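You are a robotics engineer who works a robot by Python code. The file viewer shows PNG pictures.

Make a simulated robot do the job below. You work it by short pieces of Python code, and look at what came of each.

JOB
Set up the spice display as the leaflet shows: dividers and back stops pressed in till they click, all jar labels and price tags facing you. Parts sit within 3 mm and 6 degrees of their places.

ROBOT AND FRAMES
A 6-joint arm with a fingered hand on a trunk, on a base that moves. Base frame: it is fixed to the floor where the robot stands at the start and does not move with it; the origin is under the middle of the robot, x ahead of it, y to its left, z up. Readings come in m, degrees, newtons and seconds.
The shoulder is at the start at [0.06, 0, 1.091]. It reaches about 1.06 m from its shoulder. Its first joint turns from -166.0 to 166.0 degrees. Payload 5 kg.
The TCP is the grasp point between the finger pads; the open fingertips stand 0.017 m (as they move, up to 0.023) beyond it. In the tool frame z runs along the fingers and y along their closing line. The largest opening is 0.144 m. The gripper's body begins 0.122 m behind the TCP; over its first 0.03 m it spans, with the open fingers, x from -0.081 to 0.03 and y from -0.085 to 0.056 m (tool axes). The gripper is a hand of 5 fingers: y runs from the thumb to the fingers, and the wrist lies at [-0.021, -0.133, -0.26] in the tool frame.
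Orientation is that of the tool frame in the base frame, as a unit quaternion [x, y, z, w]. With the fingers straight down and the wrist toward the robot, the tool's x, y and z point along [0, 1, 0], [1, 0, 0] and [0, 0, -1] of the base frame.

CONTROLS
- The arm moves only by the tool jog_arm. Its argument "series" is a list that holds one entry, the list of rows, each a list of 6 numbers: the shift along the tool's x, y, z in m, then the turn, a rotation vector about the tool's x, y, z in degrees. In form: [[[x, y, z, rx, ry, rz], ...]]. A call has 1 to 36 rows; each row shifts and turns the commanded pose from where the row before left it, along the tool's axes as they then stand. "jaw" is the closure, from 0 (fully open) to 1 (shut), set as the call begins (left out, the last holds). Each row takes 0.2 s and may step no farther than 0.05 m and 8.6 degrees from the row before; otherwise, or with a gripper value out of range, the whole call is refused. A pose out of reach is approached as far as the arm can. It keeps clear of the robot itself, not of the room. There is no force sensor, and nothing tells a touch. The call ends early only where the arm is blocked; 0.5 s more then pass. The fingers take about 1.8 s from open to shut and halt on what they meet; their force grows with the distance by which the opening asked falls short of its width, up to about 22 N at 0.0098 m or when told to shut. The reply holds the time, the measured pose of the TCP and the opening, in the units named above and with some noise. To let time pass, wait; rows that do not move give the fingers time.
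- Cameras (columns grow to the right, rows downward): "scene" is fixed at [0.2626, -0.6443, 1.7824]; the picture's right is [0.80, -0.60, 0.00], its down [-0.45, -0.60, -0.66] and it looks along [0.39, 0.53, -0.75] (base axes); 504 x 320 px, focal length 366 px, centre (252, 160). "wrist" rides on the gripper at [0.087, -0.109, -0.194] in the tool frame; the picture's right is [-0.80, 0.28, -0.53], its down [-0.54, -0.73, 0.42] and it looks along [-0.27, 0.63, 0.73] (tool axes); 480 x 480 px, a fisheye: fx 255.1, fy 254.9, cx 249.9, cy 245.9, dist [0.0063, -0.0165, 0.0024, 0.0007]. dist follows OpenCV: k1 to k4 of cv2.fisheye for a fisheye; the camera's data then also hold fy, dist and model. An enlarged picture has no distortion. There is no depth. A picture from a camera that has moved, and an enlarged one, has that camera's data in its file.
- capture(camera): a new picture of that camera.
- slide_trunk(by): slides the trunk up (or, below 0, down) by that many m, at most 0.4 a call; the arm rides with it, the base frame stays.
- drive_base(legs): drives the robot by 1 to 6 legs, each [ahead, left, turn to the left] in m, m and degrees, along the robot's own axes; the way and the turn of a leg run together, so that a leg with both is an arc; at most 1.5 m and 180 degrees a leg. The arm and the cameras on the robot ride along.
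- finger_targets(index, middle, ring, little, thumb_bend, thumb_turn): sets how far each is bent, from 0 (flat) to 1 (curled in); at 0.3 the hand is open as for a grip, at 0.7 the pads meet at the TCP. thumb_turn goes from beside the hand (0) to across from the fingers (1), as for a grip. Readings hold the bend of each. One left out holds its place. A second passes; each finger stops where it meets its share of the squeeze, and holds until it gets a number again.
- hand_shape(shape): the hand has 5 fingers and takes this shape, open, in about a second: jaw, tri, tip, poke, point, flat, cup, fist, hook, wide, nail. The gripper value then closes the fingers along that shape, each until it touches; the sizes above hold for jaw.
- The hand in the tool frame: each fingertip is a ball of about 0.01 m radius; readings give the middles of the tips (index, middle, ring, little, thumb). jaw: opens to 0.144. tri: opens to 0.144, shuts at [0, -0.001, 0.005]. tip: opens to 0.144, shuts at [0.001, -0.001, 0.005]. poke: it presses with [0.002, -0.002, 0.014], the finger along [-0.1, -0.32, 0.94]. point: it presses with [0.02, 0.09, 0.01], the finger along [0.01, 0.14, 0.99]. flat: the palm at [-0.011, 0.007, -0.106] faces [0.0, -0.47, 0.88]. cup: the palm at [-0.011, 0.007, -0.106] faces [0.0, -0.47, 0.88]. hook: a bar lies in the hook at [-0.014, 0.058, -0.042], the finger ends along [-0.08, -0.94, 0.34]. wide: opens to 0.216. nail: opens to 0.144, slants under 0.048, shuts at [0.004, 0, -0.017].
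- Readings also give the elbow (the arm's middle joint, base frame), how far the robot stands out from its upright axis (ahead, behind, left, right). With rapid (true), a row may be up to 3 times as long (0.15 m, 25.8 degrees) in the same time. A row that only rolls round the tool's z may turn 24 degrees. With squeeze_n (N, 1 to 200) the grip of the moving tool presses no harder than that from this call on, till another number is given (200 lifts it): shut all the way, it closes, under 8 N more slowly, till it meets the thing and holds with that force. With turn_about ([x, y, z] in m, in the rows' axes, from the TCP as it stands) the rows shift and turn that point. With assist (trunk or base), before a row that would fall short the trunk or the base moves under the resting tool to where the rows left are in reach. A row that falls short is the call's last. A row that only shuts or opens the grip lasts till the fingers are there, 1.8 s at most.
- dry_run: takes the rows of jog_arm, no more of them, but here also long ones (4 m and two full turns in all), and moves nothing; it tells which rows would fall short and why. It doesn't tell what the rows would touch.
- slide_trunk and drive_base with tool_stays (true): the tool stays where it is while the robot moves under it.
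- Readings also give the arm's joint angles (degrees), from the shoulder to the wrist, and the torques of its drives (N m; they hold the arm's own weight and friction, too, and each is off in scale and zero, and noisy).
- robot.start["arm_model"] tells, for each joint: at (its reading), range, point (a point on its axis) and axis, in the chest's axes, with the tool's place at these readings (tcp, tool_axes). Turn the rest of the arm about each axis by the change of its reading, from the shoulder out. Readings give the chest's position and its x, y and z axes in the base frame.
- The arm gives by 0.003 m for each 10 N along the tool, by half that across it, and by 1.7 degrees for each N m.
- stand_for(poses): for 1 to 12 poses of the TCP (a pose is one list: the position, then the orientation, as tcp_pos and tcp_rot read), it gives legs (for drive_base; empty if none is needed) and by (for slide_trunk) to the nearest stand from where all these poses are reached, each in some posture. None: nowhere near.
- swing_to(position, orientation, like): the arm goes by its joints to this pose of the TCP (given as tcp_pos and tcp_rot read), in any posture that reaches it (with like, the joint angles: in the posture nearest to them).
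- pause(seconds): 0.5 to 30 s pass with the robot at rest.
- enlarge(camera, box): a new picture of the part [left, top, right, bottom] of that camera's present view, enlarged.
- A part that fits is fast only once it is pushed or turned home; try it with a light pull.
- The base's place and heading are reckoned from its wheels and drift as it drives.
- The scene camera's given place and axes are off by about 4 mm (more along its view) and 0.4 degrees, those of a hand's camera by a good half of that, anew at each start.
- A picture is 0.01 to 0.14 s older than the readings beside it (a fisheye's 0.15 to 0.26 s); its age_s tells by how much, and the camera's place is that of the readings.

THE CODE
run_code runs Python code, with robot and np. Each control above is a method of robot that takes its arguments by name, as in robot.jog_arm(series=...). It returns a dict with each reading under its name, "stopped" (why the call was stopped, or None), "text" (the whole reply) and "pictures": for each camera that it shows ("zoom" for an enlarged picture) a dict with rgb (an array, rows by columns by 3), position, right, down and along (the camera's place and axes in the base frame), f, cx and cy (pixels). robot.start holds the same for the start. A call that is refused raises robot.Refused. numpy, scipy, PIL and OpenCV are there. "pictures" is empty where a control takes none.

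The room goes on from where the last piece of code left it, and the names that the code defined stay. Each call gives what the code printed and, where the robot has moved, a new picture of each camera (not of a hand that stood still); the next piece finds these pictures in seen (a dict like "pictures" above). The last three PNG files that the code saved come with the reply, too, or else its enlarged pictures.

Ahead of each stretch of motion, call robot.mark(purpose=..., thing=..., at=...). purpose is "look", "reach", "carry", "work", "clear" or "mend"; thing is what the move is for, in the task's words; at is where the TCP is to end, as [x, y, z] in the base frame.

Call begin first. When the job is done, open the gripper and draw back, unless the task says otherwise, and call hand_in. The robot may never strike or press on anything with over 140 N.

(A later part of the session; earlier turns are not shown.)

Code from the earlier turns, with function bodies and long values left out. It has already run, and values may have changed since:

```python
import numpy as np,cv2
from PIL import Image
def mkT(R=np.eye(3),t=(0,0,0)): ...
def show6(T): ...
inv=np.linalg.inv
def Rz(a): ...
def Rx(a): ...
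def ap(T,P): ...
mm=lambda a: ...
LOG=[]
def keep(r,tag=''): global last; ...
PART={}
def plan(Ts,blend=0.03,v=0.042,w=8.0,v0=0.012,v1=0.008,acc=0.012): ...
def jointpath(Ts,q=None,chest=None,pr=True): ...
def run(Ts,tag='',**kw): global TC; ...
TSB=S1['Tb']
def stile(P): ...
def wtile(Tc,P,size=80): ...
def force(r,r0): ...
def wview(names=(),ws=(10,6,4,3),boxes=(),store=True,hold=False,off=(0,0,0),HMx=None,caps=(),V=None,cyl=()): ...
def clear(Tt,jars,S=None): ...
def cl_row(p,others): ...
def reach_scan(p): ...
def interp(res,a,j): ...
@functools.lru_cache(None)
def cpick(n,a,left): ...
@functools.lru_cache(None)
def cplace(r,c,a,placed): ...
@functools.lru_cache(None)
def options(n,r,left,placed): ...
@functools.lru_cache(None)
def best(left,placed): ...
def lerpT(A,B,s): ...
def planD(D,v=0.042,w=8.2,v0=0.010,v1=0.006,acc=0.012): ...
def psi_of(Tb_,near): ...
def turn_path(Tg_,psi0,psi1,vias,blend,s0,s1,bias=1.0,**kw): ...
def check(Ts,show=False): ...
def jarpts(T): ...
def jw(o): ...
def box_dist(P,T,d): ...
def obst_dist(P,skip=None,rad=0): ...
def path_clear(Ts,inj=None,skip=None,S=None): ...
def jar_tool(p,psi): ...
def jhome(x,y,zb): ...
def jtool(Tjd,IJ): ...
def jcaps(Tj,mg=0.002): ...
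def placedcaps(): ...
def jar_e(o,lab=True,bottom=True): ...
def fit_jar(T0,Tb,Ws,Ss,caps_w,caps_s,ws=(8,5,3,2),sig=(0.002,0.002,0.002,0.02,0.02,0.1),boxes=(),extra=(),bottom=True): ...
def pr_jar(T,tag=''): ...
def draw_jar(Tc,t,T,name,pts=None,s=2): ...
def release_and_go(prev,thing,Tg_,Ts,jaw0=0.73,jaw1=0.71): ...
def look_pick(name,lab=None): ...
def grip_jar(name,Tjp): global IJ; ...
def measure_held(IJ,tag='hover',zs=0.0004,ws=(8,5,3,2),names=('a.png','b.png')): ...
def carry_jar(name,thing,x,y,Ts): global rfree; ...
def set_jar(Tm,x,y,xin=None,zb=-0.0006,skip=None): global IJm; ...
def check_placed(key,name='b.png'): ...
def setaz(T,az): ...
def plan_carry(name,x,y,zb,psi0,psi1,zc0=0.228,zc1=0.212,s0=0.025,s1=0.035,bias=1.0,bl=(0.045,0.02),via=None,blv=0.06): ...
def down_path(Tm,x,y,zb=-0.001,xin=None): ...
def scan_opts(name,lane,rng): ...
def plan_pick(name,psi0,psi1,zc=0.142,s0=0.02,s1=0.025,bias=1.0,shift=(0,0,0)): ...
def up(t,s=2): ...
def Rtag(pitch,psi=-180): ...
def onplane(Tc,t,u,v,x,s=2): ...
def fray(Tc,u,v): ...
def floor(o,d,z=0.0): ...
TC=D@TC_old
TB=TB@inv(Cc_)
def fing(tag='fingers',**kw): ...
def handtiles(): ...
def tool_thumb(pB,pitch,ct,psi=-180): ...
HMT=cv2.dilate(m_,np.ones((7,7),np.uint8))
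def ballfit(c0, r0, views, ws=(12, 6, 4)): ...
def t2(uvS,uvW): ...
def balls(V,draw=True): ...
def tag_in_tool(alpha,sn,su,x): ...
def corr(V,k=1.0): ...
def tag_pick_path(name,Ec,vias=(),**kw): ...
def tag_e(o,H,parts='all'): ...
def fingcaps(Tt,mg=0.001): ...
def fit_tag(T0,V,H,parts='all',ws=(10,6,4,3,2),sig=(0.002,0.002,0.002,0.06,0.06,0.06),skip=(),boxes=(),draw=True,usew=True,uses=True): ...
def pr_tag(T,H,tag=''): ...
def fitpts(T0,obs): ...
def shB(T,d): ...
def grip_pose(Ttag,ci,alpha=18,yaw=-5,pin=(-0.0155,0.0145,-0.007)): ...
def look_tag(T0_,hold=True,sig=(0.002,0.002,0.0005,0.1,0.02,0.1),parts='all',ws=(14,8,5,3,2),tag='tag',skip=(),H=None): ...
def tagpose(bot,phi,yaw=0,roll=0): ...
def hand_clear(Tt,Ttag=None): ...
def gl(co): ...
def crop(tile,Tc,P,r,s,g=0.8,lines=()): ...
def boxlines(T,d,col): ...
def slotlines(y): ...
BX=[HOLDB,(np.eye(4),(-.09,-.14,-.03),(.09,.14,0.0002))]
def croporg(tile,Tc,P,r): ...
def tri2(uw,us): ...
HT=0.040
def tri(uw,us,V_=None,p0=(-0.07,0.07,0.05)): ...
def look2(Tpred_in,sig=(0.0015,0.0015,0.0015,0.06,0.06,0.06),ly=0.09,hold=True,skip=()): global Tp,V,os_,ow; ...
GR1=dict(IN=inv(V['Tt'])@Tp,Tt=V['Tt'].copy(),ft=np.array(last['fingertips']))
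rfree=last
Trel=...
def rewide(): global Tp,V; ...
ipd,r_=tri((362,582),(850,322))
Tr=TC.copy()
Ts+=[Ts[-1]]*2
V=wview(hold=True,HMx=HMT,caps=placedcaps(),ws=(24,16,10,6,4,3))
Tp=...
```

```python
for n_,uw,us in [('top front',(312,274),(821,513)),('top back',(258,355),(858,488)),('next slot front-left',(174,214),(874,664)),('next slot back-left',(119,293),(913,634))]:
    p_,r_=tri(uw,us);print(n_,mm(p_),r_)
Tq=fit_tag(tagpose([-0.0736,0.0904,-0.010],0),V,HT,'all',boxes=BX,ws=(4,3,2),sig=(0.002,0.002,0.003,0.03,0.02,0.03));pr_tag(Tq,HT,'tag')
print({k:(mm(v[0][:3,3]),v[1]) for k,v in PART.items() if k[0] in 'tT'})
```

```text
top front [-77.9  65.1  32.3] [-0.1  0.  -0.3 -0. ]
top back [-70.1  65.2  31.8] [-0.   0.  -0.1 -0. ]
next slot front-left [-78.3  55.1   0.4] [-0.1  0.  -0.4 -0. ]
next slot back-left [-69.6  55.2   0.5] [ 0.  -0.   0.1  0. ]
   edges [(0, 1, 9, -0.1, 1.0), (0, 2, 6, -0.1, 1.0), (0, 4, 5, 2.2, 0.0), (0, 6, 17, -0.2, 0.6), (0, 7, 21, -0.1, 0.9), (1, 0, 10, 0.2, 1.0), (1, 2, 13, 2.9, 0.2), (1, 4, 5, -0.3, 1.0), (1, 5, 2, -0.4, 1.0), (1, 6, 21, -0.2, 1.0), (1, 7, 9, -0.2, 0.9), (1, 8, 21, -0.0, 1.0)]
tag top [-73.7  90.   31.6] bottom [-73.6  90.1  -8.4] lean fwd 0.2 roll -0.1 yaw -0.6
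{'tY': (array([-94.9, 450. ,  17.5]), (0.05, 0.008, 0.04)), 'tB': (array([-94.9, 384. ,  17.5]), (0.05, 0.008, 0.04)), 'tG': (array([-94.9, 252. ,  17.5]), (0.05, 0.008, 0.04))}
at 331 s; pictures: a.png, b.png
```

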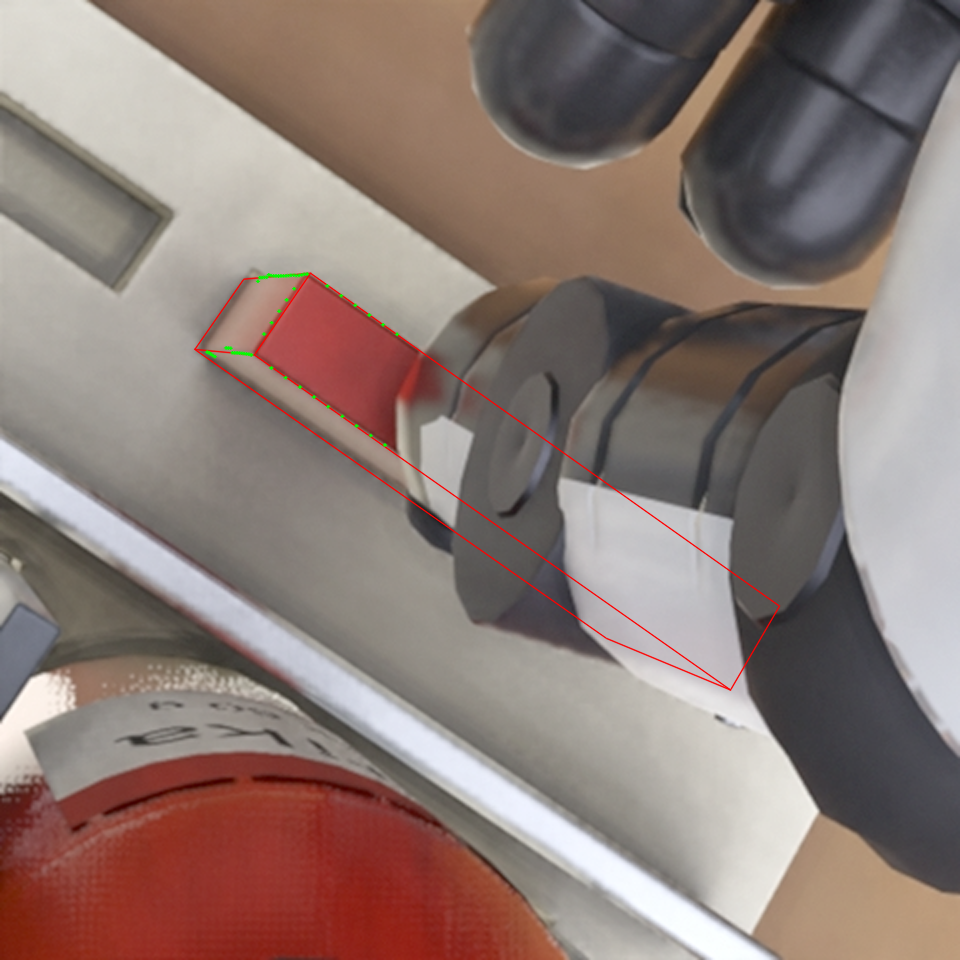

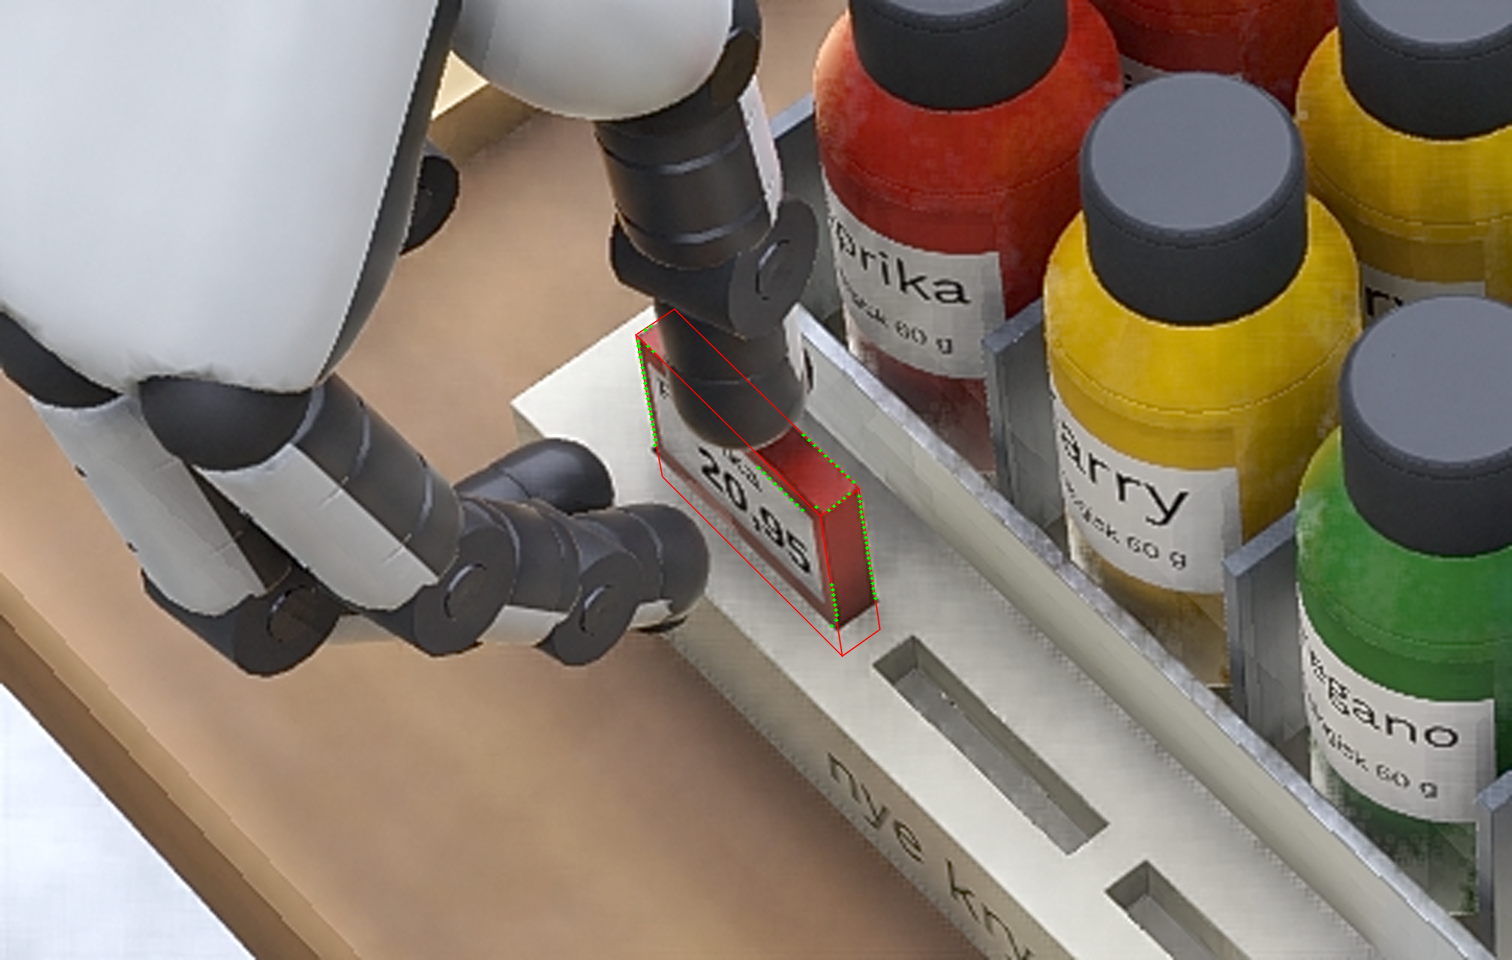

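```python
A=robot.enlarge(camera='scene',box=[335,105,504,300])['pictures']['zoom']['rgb']
B_=robot.enlarge(camera='scene',box=[358,172,426,240])['pictures']['zoom']['rgb']
print(A.shape,B_.shape)
Image.fromarray(A).resize((A.shape[1]*3,A.shape[0]*3),Image.LANCZOS).save('a.png')
Image.fromarray(B_).resize((B_.shape[1]*3,B_.shape[0]*3),Image.LANCZOS).save('b.png')
S1=stile(np.array([[-0.074,0.0,0]]))
L8=boxlines(mkT(Rz(90),[-0.074,0.03,0]),(0.051,0.009,0.010),(0,0,255))
Wn=wtile(V['Tb'],[[-0.074,0.03,0],[-0.074,-0.03,0]])
Image.fromarray(np.vstack([cv2.resize(crop(S1,TSB,[-0.072,0.045,-0.004],25,30,lines=L8),None,fx=.5,fy=.5,interpolation=cv2.INTER_AREA),crop(Wn,V['Tb'],[-0.074,0.05,-0.004],75,5,lines=L8)])).save('c.png')
```

```text
(320, 504, 3) (320, 504, 3)
at 331 s; pictures: a.png, b.png, c.png
```

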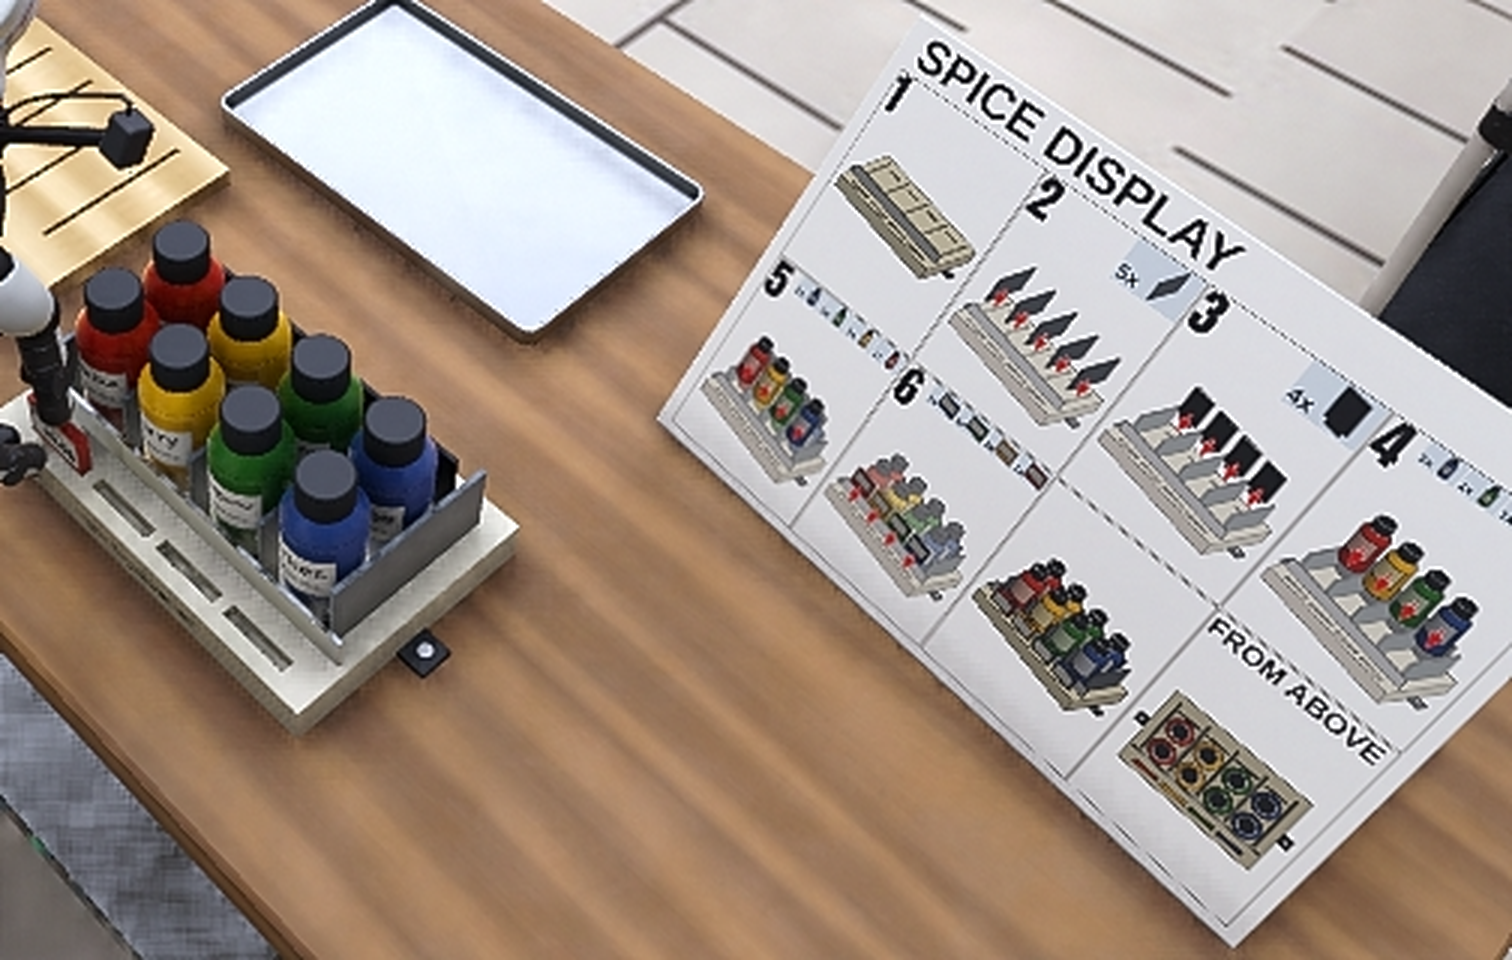

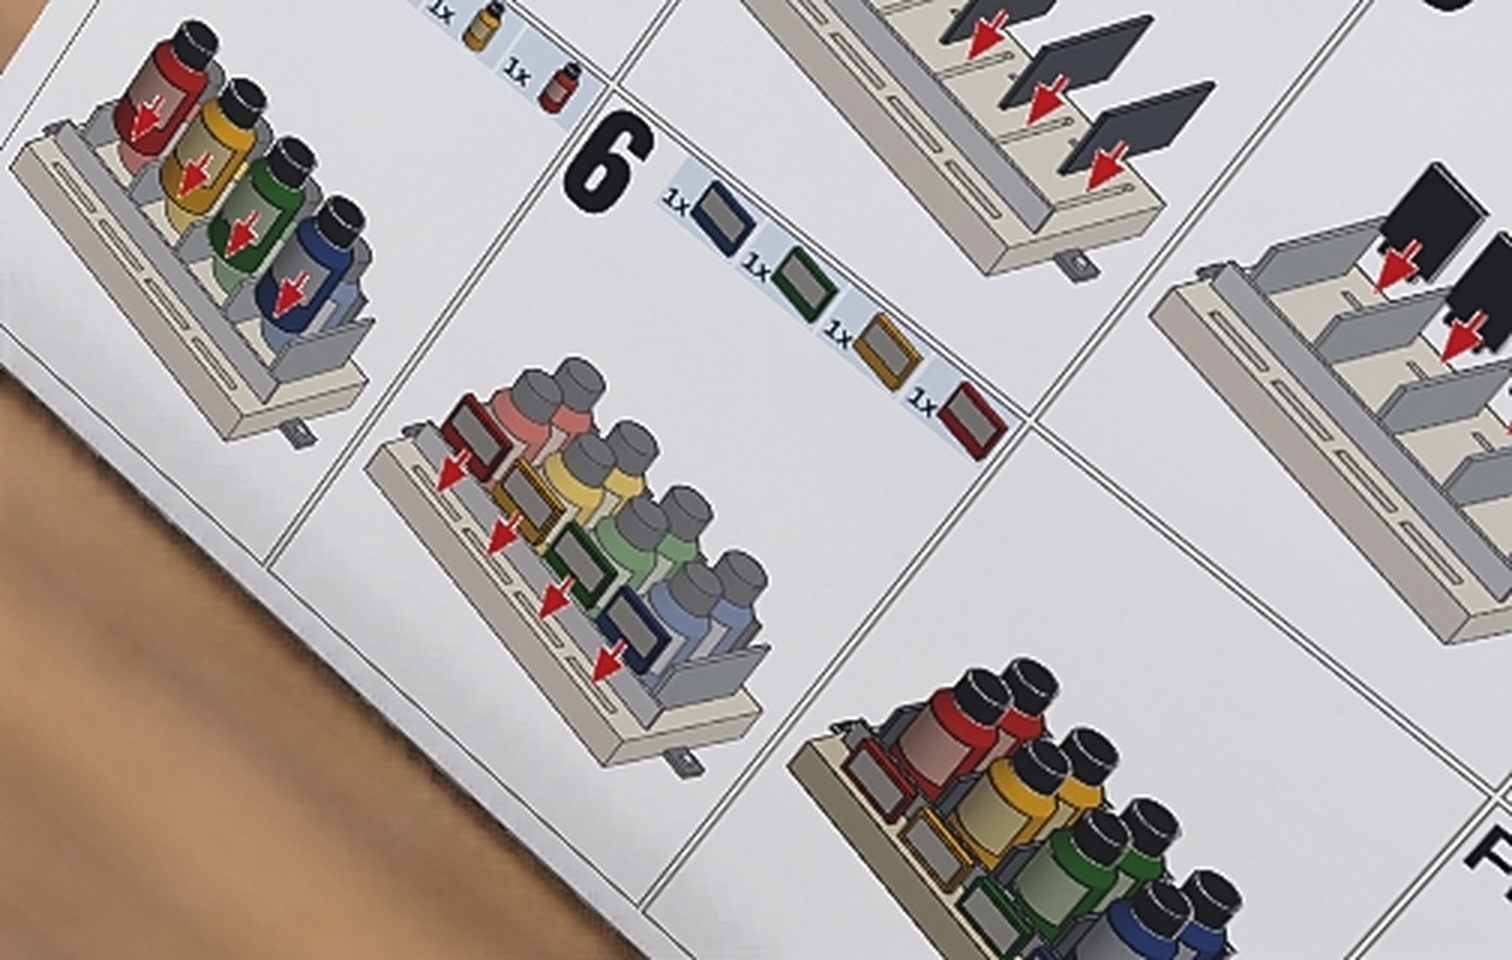

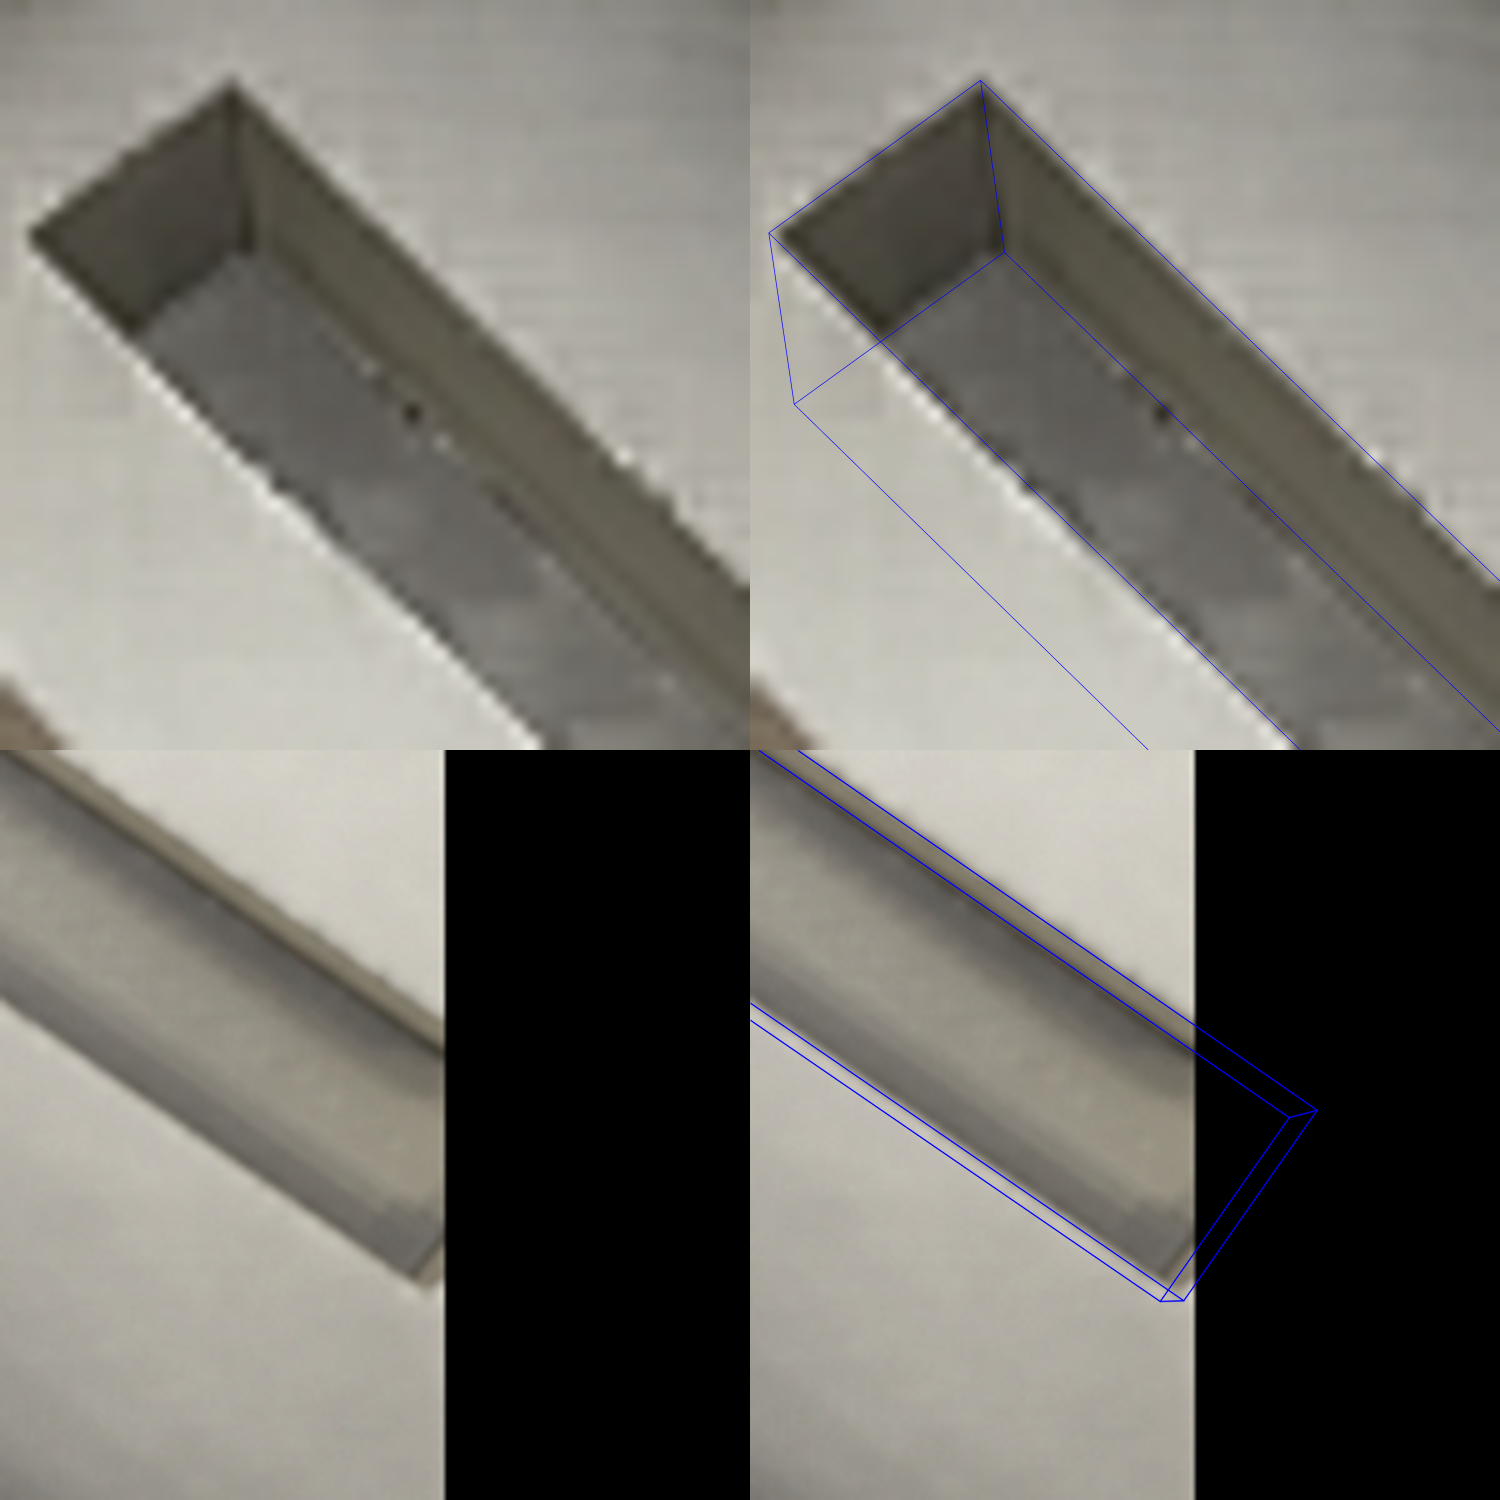

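```python
Ph=np.array([[-0.0949,0.29,-0.013],[-0.0949,0.33,-0.013],[-0.0949,0.23,-0.013]])
Sh=stile(Ph);Wh=wtile(V['Tb'],Ph,size=60)
LL=sum([boxlines(mkT(Rz(90),[-0.0949,0.318,z_]),(0.051,0.009,0.0001),c_) for z_,c_ in ((-0.012,(0,0,255)),(-0.014,(255,0,0)))],[])
Image.fromarray(np.vstack([cv2.resize(crop(Sh,TSB,[-0.0949,0.305,-0.013],50,15,lines=LL),None,fx=.5,fy=.5,interpolation=cv2.INTER_AREA),crop(Wh,V['Tb'],[-0.0949,0.305,-0.013],125,3,lines=LL)])).save('a.png')
Image.fromarray(up(Sh,3) if isinstance(up(Sh,3),np.ndarray) else up(Sh,3)).save('b.png')
```

```text
at 331 s; pictures: a.png, b.png
```

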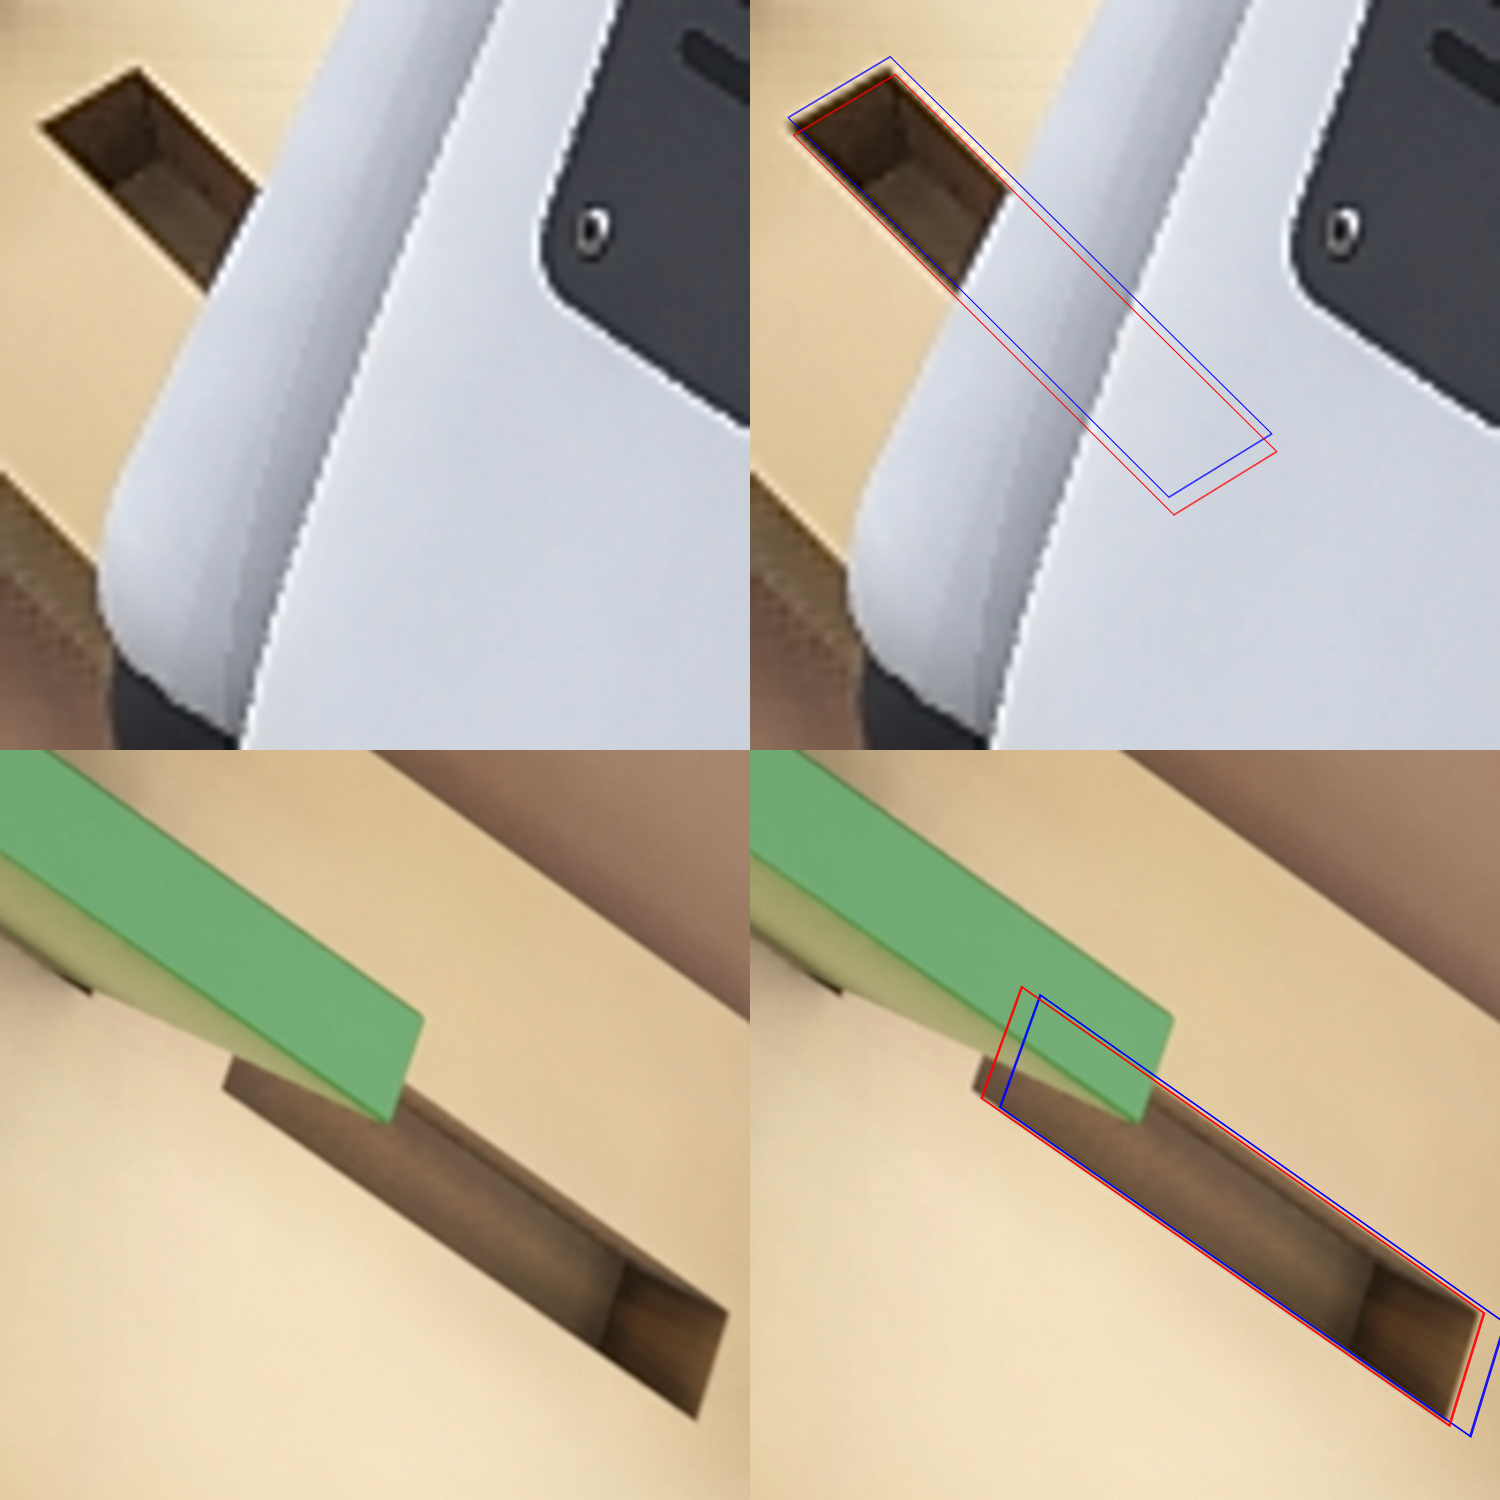

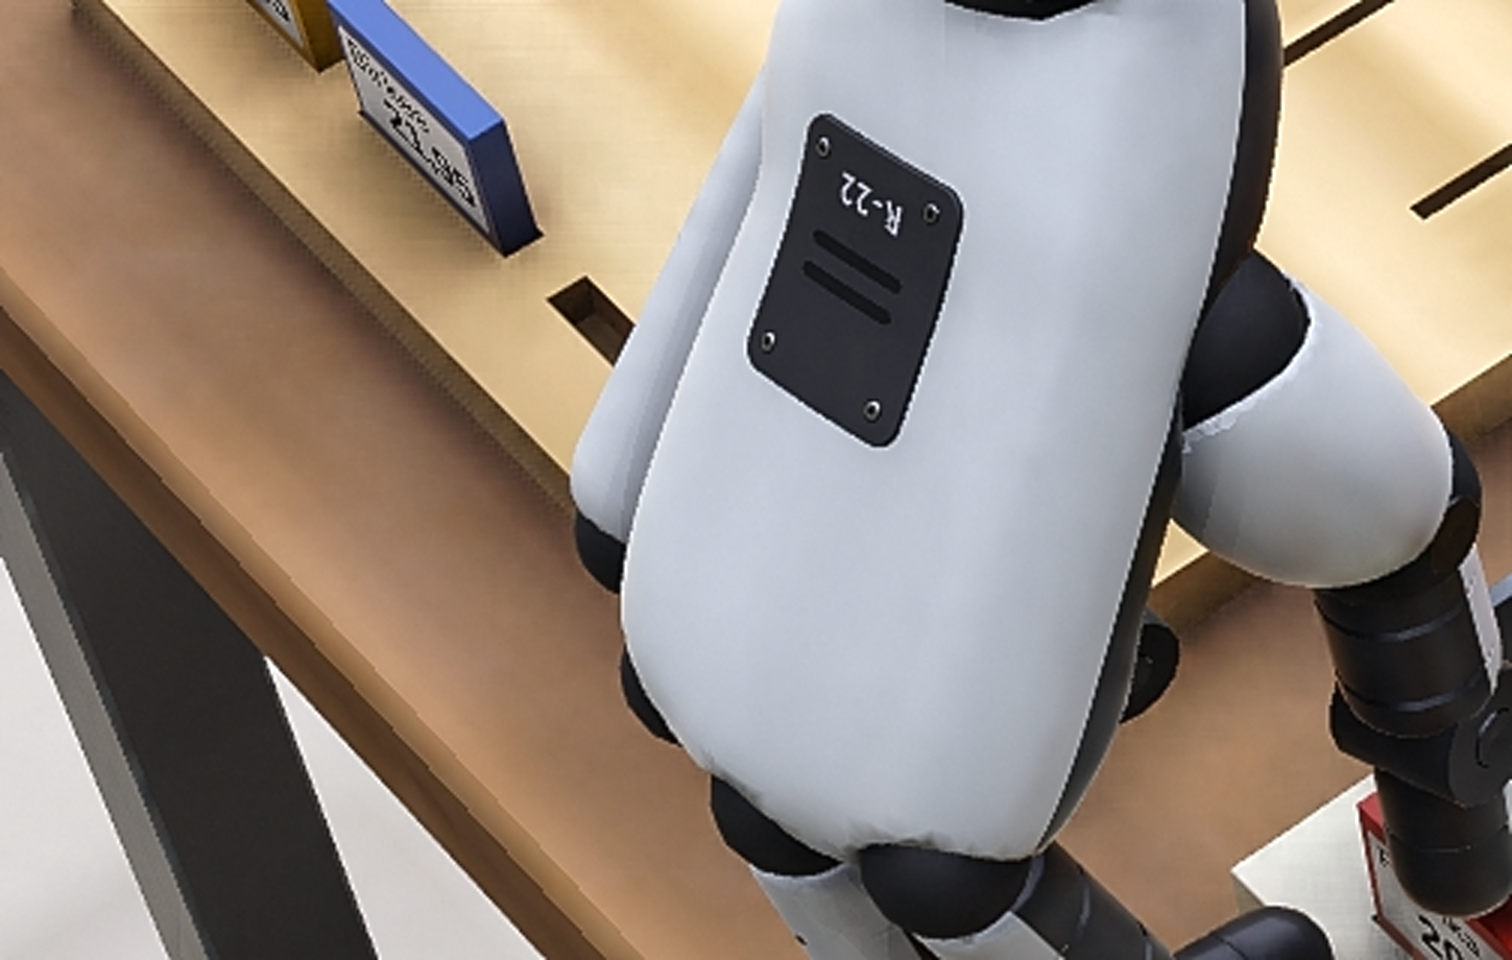

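```python
HOLDB=(np.eye(4),(-0.125,0.2,-0.03),(0.17,0.5,-0.0138));BX=[HOLDB,(np.eye(4),(-.09,-.14,-.03),(.09,.14,0.0002))]
PART['T1']=(mkT(Rz(90),[-0.0738,0.0901,0.0316]),(0.05,0.008,0.040))
INS=GR1['IN']@mkT(t=[0,0,0.0017])
def leaned(Ttag,phi,piv=0.036): return Ttag@mkT(t=[0,0,-piv])@mkT(Rx(-phi))@mkT(t=[0,0,piv])
def pick_pose(Ttag,phi=3.2): return leaned(Ttag,phi)@inv(INS)      # actual tool pose in B
Tty=PART['tY'][0];Tpk=pick_pose(Tty)
print('pitch',np.degrees(np.arcsin(Tpk[0,2])).round(1),'axes',Tpk[:3,:3].round(3).tolist())
print('loaded tips in upright tag',mm(ap(inv(Tty)@Tpk,GR1['ft'][[0,1,4]])).tolist())
free=np.array([[7.3,-1,-2],[-14,0.2,-3.7],[0,-37,5.5]])/1000
print('free tips in upright tag',mm(ap(inv(Tty)@Tpk,free)).tolist())
EH=mkT(t=[0.0018,-0.0009,0.0007])
Thov=TB@mkT(t=[-0.004,0,0.030])@Tpk@inv(EH)
T_a=shB(TC,[-0.012,0.012,0.008])
Ts=plan([TC,T_a,shB(lerpT(TC,Thov,0.3),[-0.008,0,0.010]),Thov],blend=0.02,v=0.045,v0=0.012,v1=0.010,acc=0.013)
Ec=inv(TC)@TB@V['Tt']
print([hand_clear(inv(TB)@T@Ec)[0] for T in Ts]);check(Ts);jointpath(Ts+[TB@Tpk@inv(EH)]);
```

```text
pitch 18.7 axes [[0.025, -0.947, 0.32], [-0.997, -0.046, -0.061], [0.072, -0.318, -0.945]]
loaded tips in upright tag [[-16.5, 13.6, -10.8], [5.8, 13.6, -9.2], [-7.3, -9.0, -10.1]]
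free tips in upright tag [[-15.5, 12.8, -9.4], [5.8, 15.0, -9.7], [-7.0, -23.5, -5.6]]
[(10, 'T1'), (14, 'T1'), (24, 'T1'), (42, 'tG'), (22, 'tG'), (19, 'tG'), (22, 'tG'), (20, 'tB'), (11, 'tB'), (9, 'tB'), (9, 'tB'), (7, 'tY'), (6, 'tY')]
rows 13 end [-11.   6. 127. -25.  78. 164.] max step [5. 2. 3. 2. 1. 4.] min|j5| 75.0 elbow 107.0 127.0 err 0.0
every row is in reach
rows 14 end [-11.  10. 127. -23.  73. 166.] max step [5. 4. 3. 2. 5. 4.] min|j5| 73.0 elbow 107.0 127.0 err 0.0
at 331 s; pictures: scene, wrist
```

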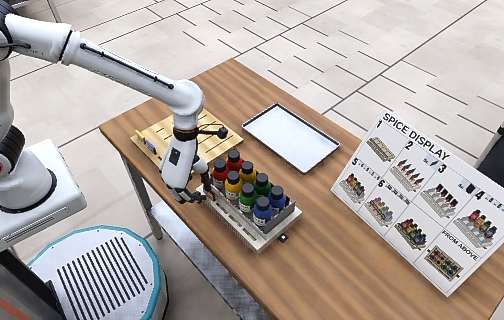

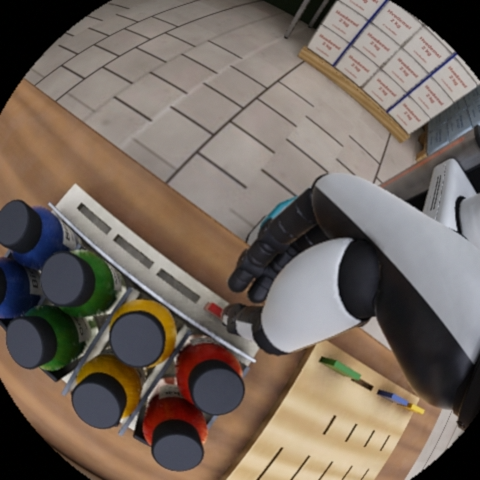

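```python
robot.mark(purpose='reach',thing='yellow price tag',at=(TB@Tpk)[:3,3].tolist())
run(Ts,'reach')
fing('shape',index=0.738,middle=0.738,thumb_bend=0.585)
V=wview(hold=False,HMx=HMT,caps=placedcaps(),ws=(16,10,6,4,3))
Tp=fit_tag(Tty,V,HT,'all',boxes=BX,ws=(10,6,4,3,2),sig=(0.002,0.002,0.001,0.02,0.01,0.02),skip=('tY',));pr_tag(Tp,HT,'yellow')
print('tips in tag',mm(ap(inv(Tp)@V['Tt'],np.array(last['fingertips'])[[0,1,4]])).tolist())
```

```text
reach t 334.4 stopped None read-cmd(tool) [ 1.28  0.83 -1.65  0.19 -0.01  0.03] w 0.0181 q [-10.9   5.4 127.  -25.3  78.3 163.6] chest z 1.0917
shape t 335.4 None w 0.0201 [0.73, 0.73, 0.95, 0.96, 0.6, 1.0] [[7.9, 0.2, -0.5], [-15.7, 2.2, -1.5], [-34.6, -10.0, -79.1], [-51.4, -11.5, -88.5], [-0.7, -33.2, 3.9]]
wrist pnp n 31 med 0.04 inl 1.0 tool-cmd [ 0.76 -0.81 -0.32  0.05  0.11 -0.22] tiles 1
   edges [(0, 1, 9, 0.2, 1.0), (0, 2, 21, -0.2, 0.9), (0, 4, 5, -0.2, 1.0), (0, 6, 21, -0.7, 0.7), (0, 7, 21, 0.0, 1.0), (1, 0, 33, -0.0, 1.0), (1, 2, 14, -0.5, 1.0), (1, 4, 5, -0.2, 1.0), (1, 5, 5, -0.1, 1.0), (1, 6, 10, -0.2, 1.0), (1, 7, 20, 1.6, 0.4)]
yellow top [-94.6 451.7  16.5] bottom [-94.6 451.7 -23.5] lean fwd -0.1 roll -0.1 yaw -0.3
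tips in tag [[-16.9, 18.1, 20.7], [6.6, 21.1, 19.2], [-6.7, -14.6, 26.6]]
at 335 s; pictures: scene, wrist, a.png, b.png
```

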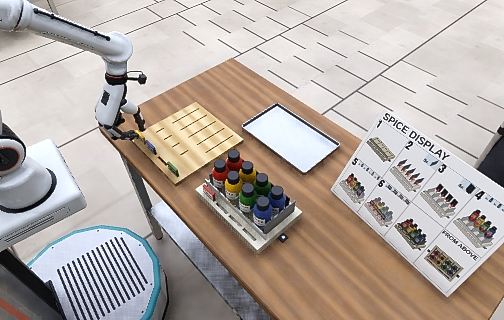

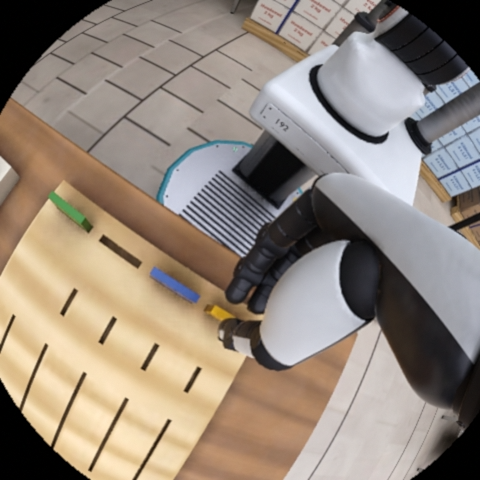

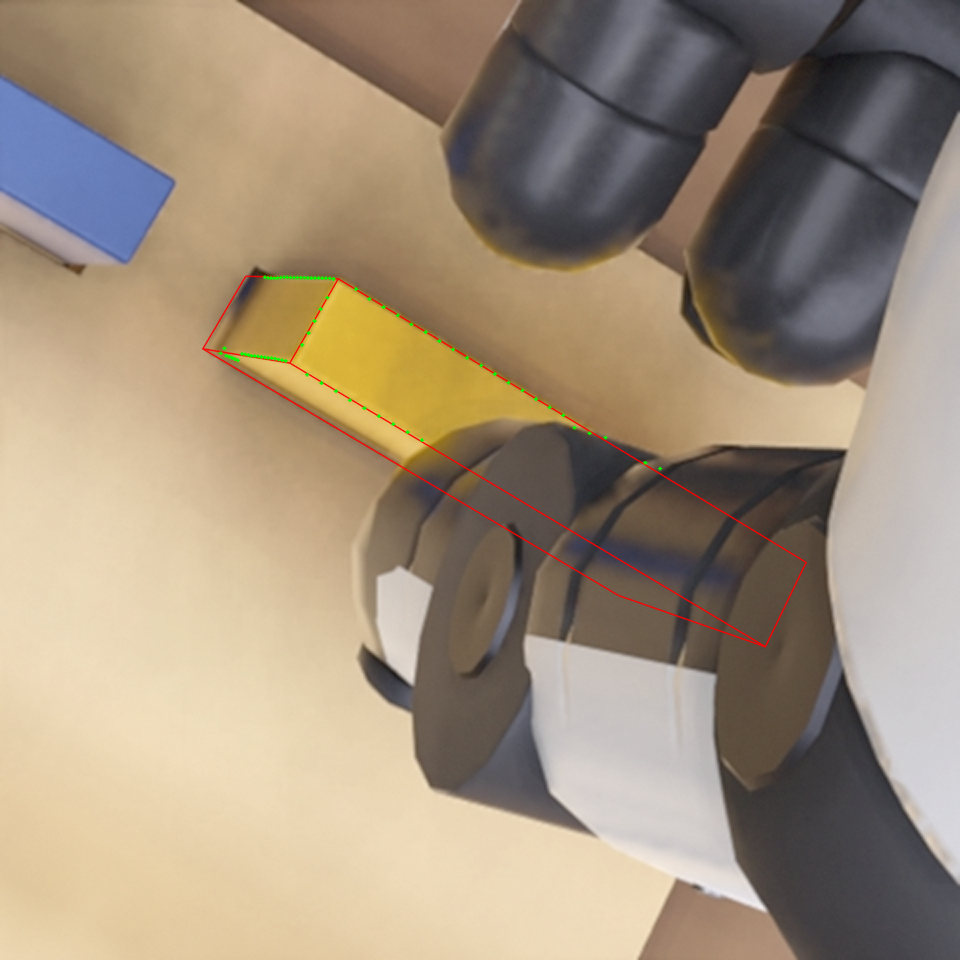

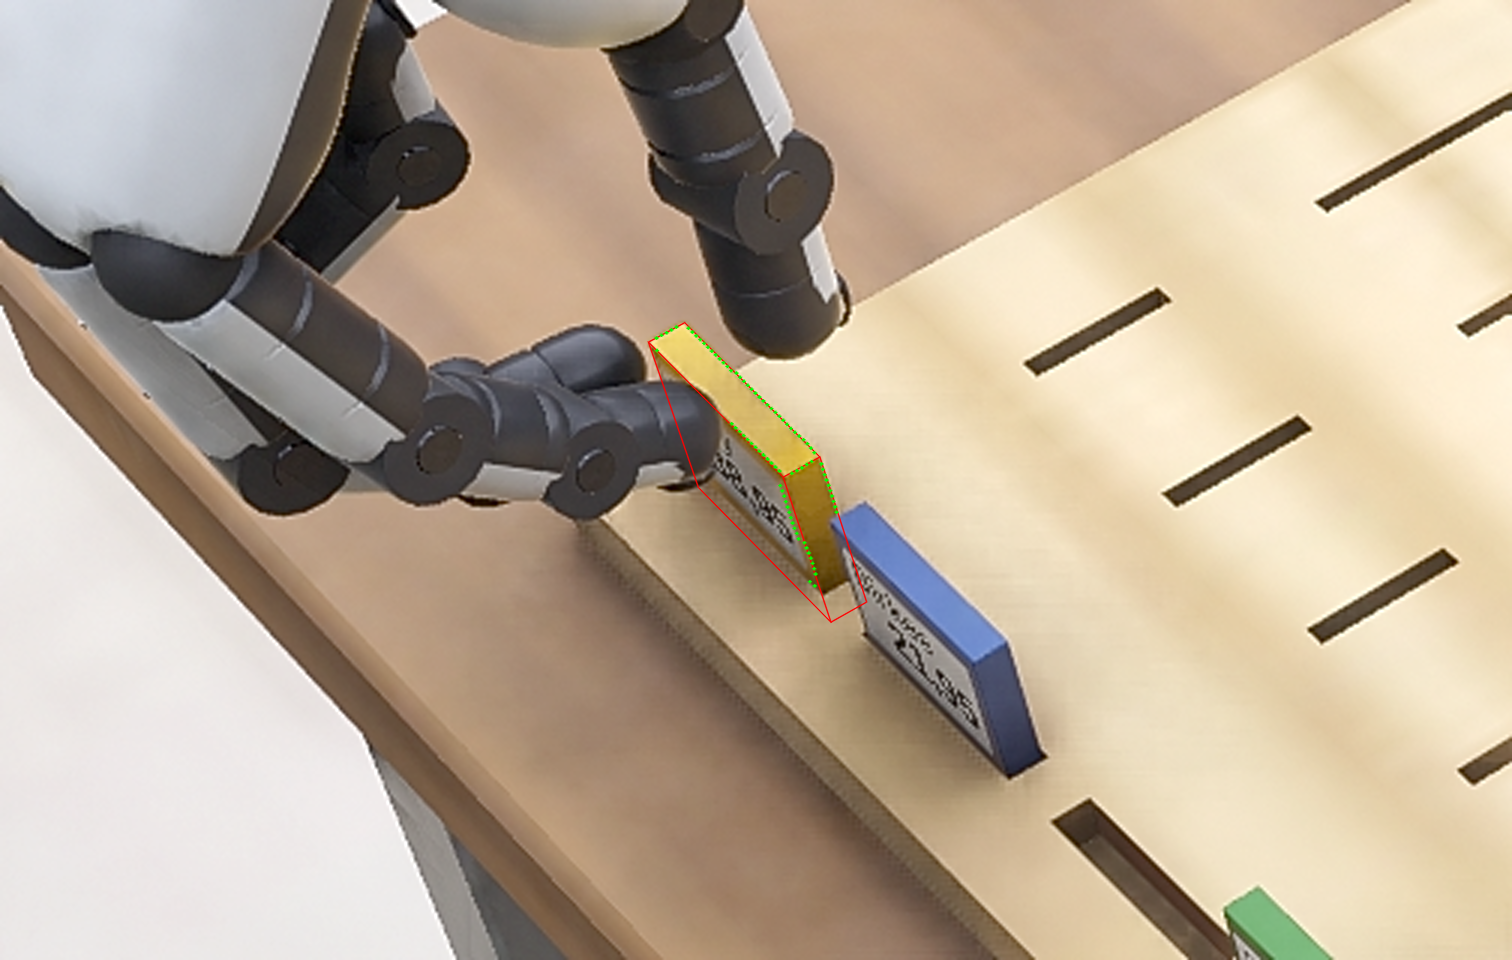

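```python
def look_pick(Ttag,key):
    global V,Tp
    V=wview(hold=True,HMx=HMT,caps=placedcaps(),ws=(16,10,6,4,3))
    Tp=fit_tag(Ttag,V,HT,'all',boxes=BX,ws=(10,6,4,3,2),sig=(0.002,0.002,0.001,0.04,0.01,0.02),skip=(key,));pr_tag(Tp,HT,key)
    print('tips in tag',mm(ap(inv(Tp)@V['Tt'],np.array(last['fingertips'])[[0,1,4]])).tolist(),last['bend'])
look_pick(Tty,'tY')
Ec=inv(TC)@TB@V['Tt'];Tgr=TB@pick_pose(mkT(Rz(90),Tp[:3,3]))@inv(Ec)
print('move (B)',mm(inv(TB)[:3,:3]@(Tgr[:3,3]-TC[:3,3])),show6(inv(TC)@Tgr))
```

```text
wrist pnp n 1509 med 0.58 inl 0.69 tool-cmd [ 2.2  -0.89  0.2  -0.09 -0.06 -0.13] tiles 8
   edges [(0, 1, 9, -0.1, 1.0), (0, 2, 22, -0.4, 0.8), (0, 4, 5, 0.6, 1.0), (0, 6, 19, -0.4, 0.9), (0, 7, 20, -0.1, 1.0), (1, 0, 33, -0.1, 1.0), (1, 2, 14, -0.3, 1.0), (1, 4, 5, 2.1, 0.0), (1, 5, 5, 1.4, 0.0), (1, 6, 9, -1.0, 0.4), (1, 7, 20, 2.2, 0.4)]
tY top [-94.4 450.4  16.3] bottom [-95.1 450.9 -23.7] lean fwd -1.0 roll -0.7 yaw -0.2
tips in tag [[-16.8, 18.4, 20.4], [6.7, 21.3, 18.7], [-6.7, -14.3, 26.7]] [0.73, 0.73, 0.95, 0.96, 0.6, 1.0]
move (B) [  4.6   0.7 -31.7] [-2.92  5.64 31.42  0.09  0.06  0.13]
at 335 s; pictures: a.png, b.png
```

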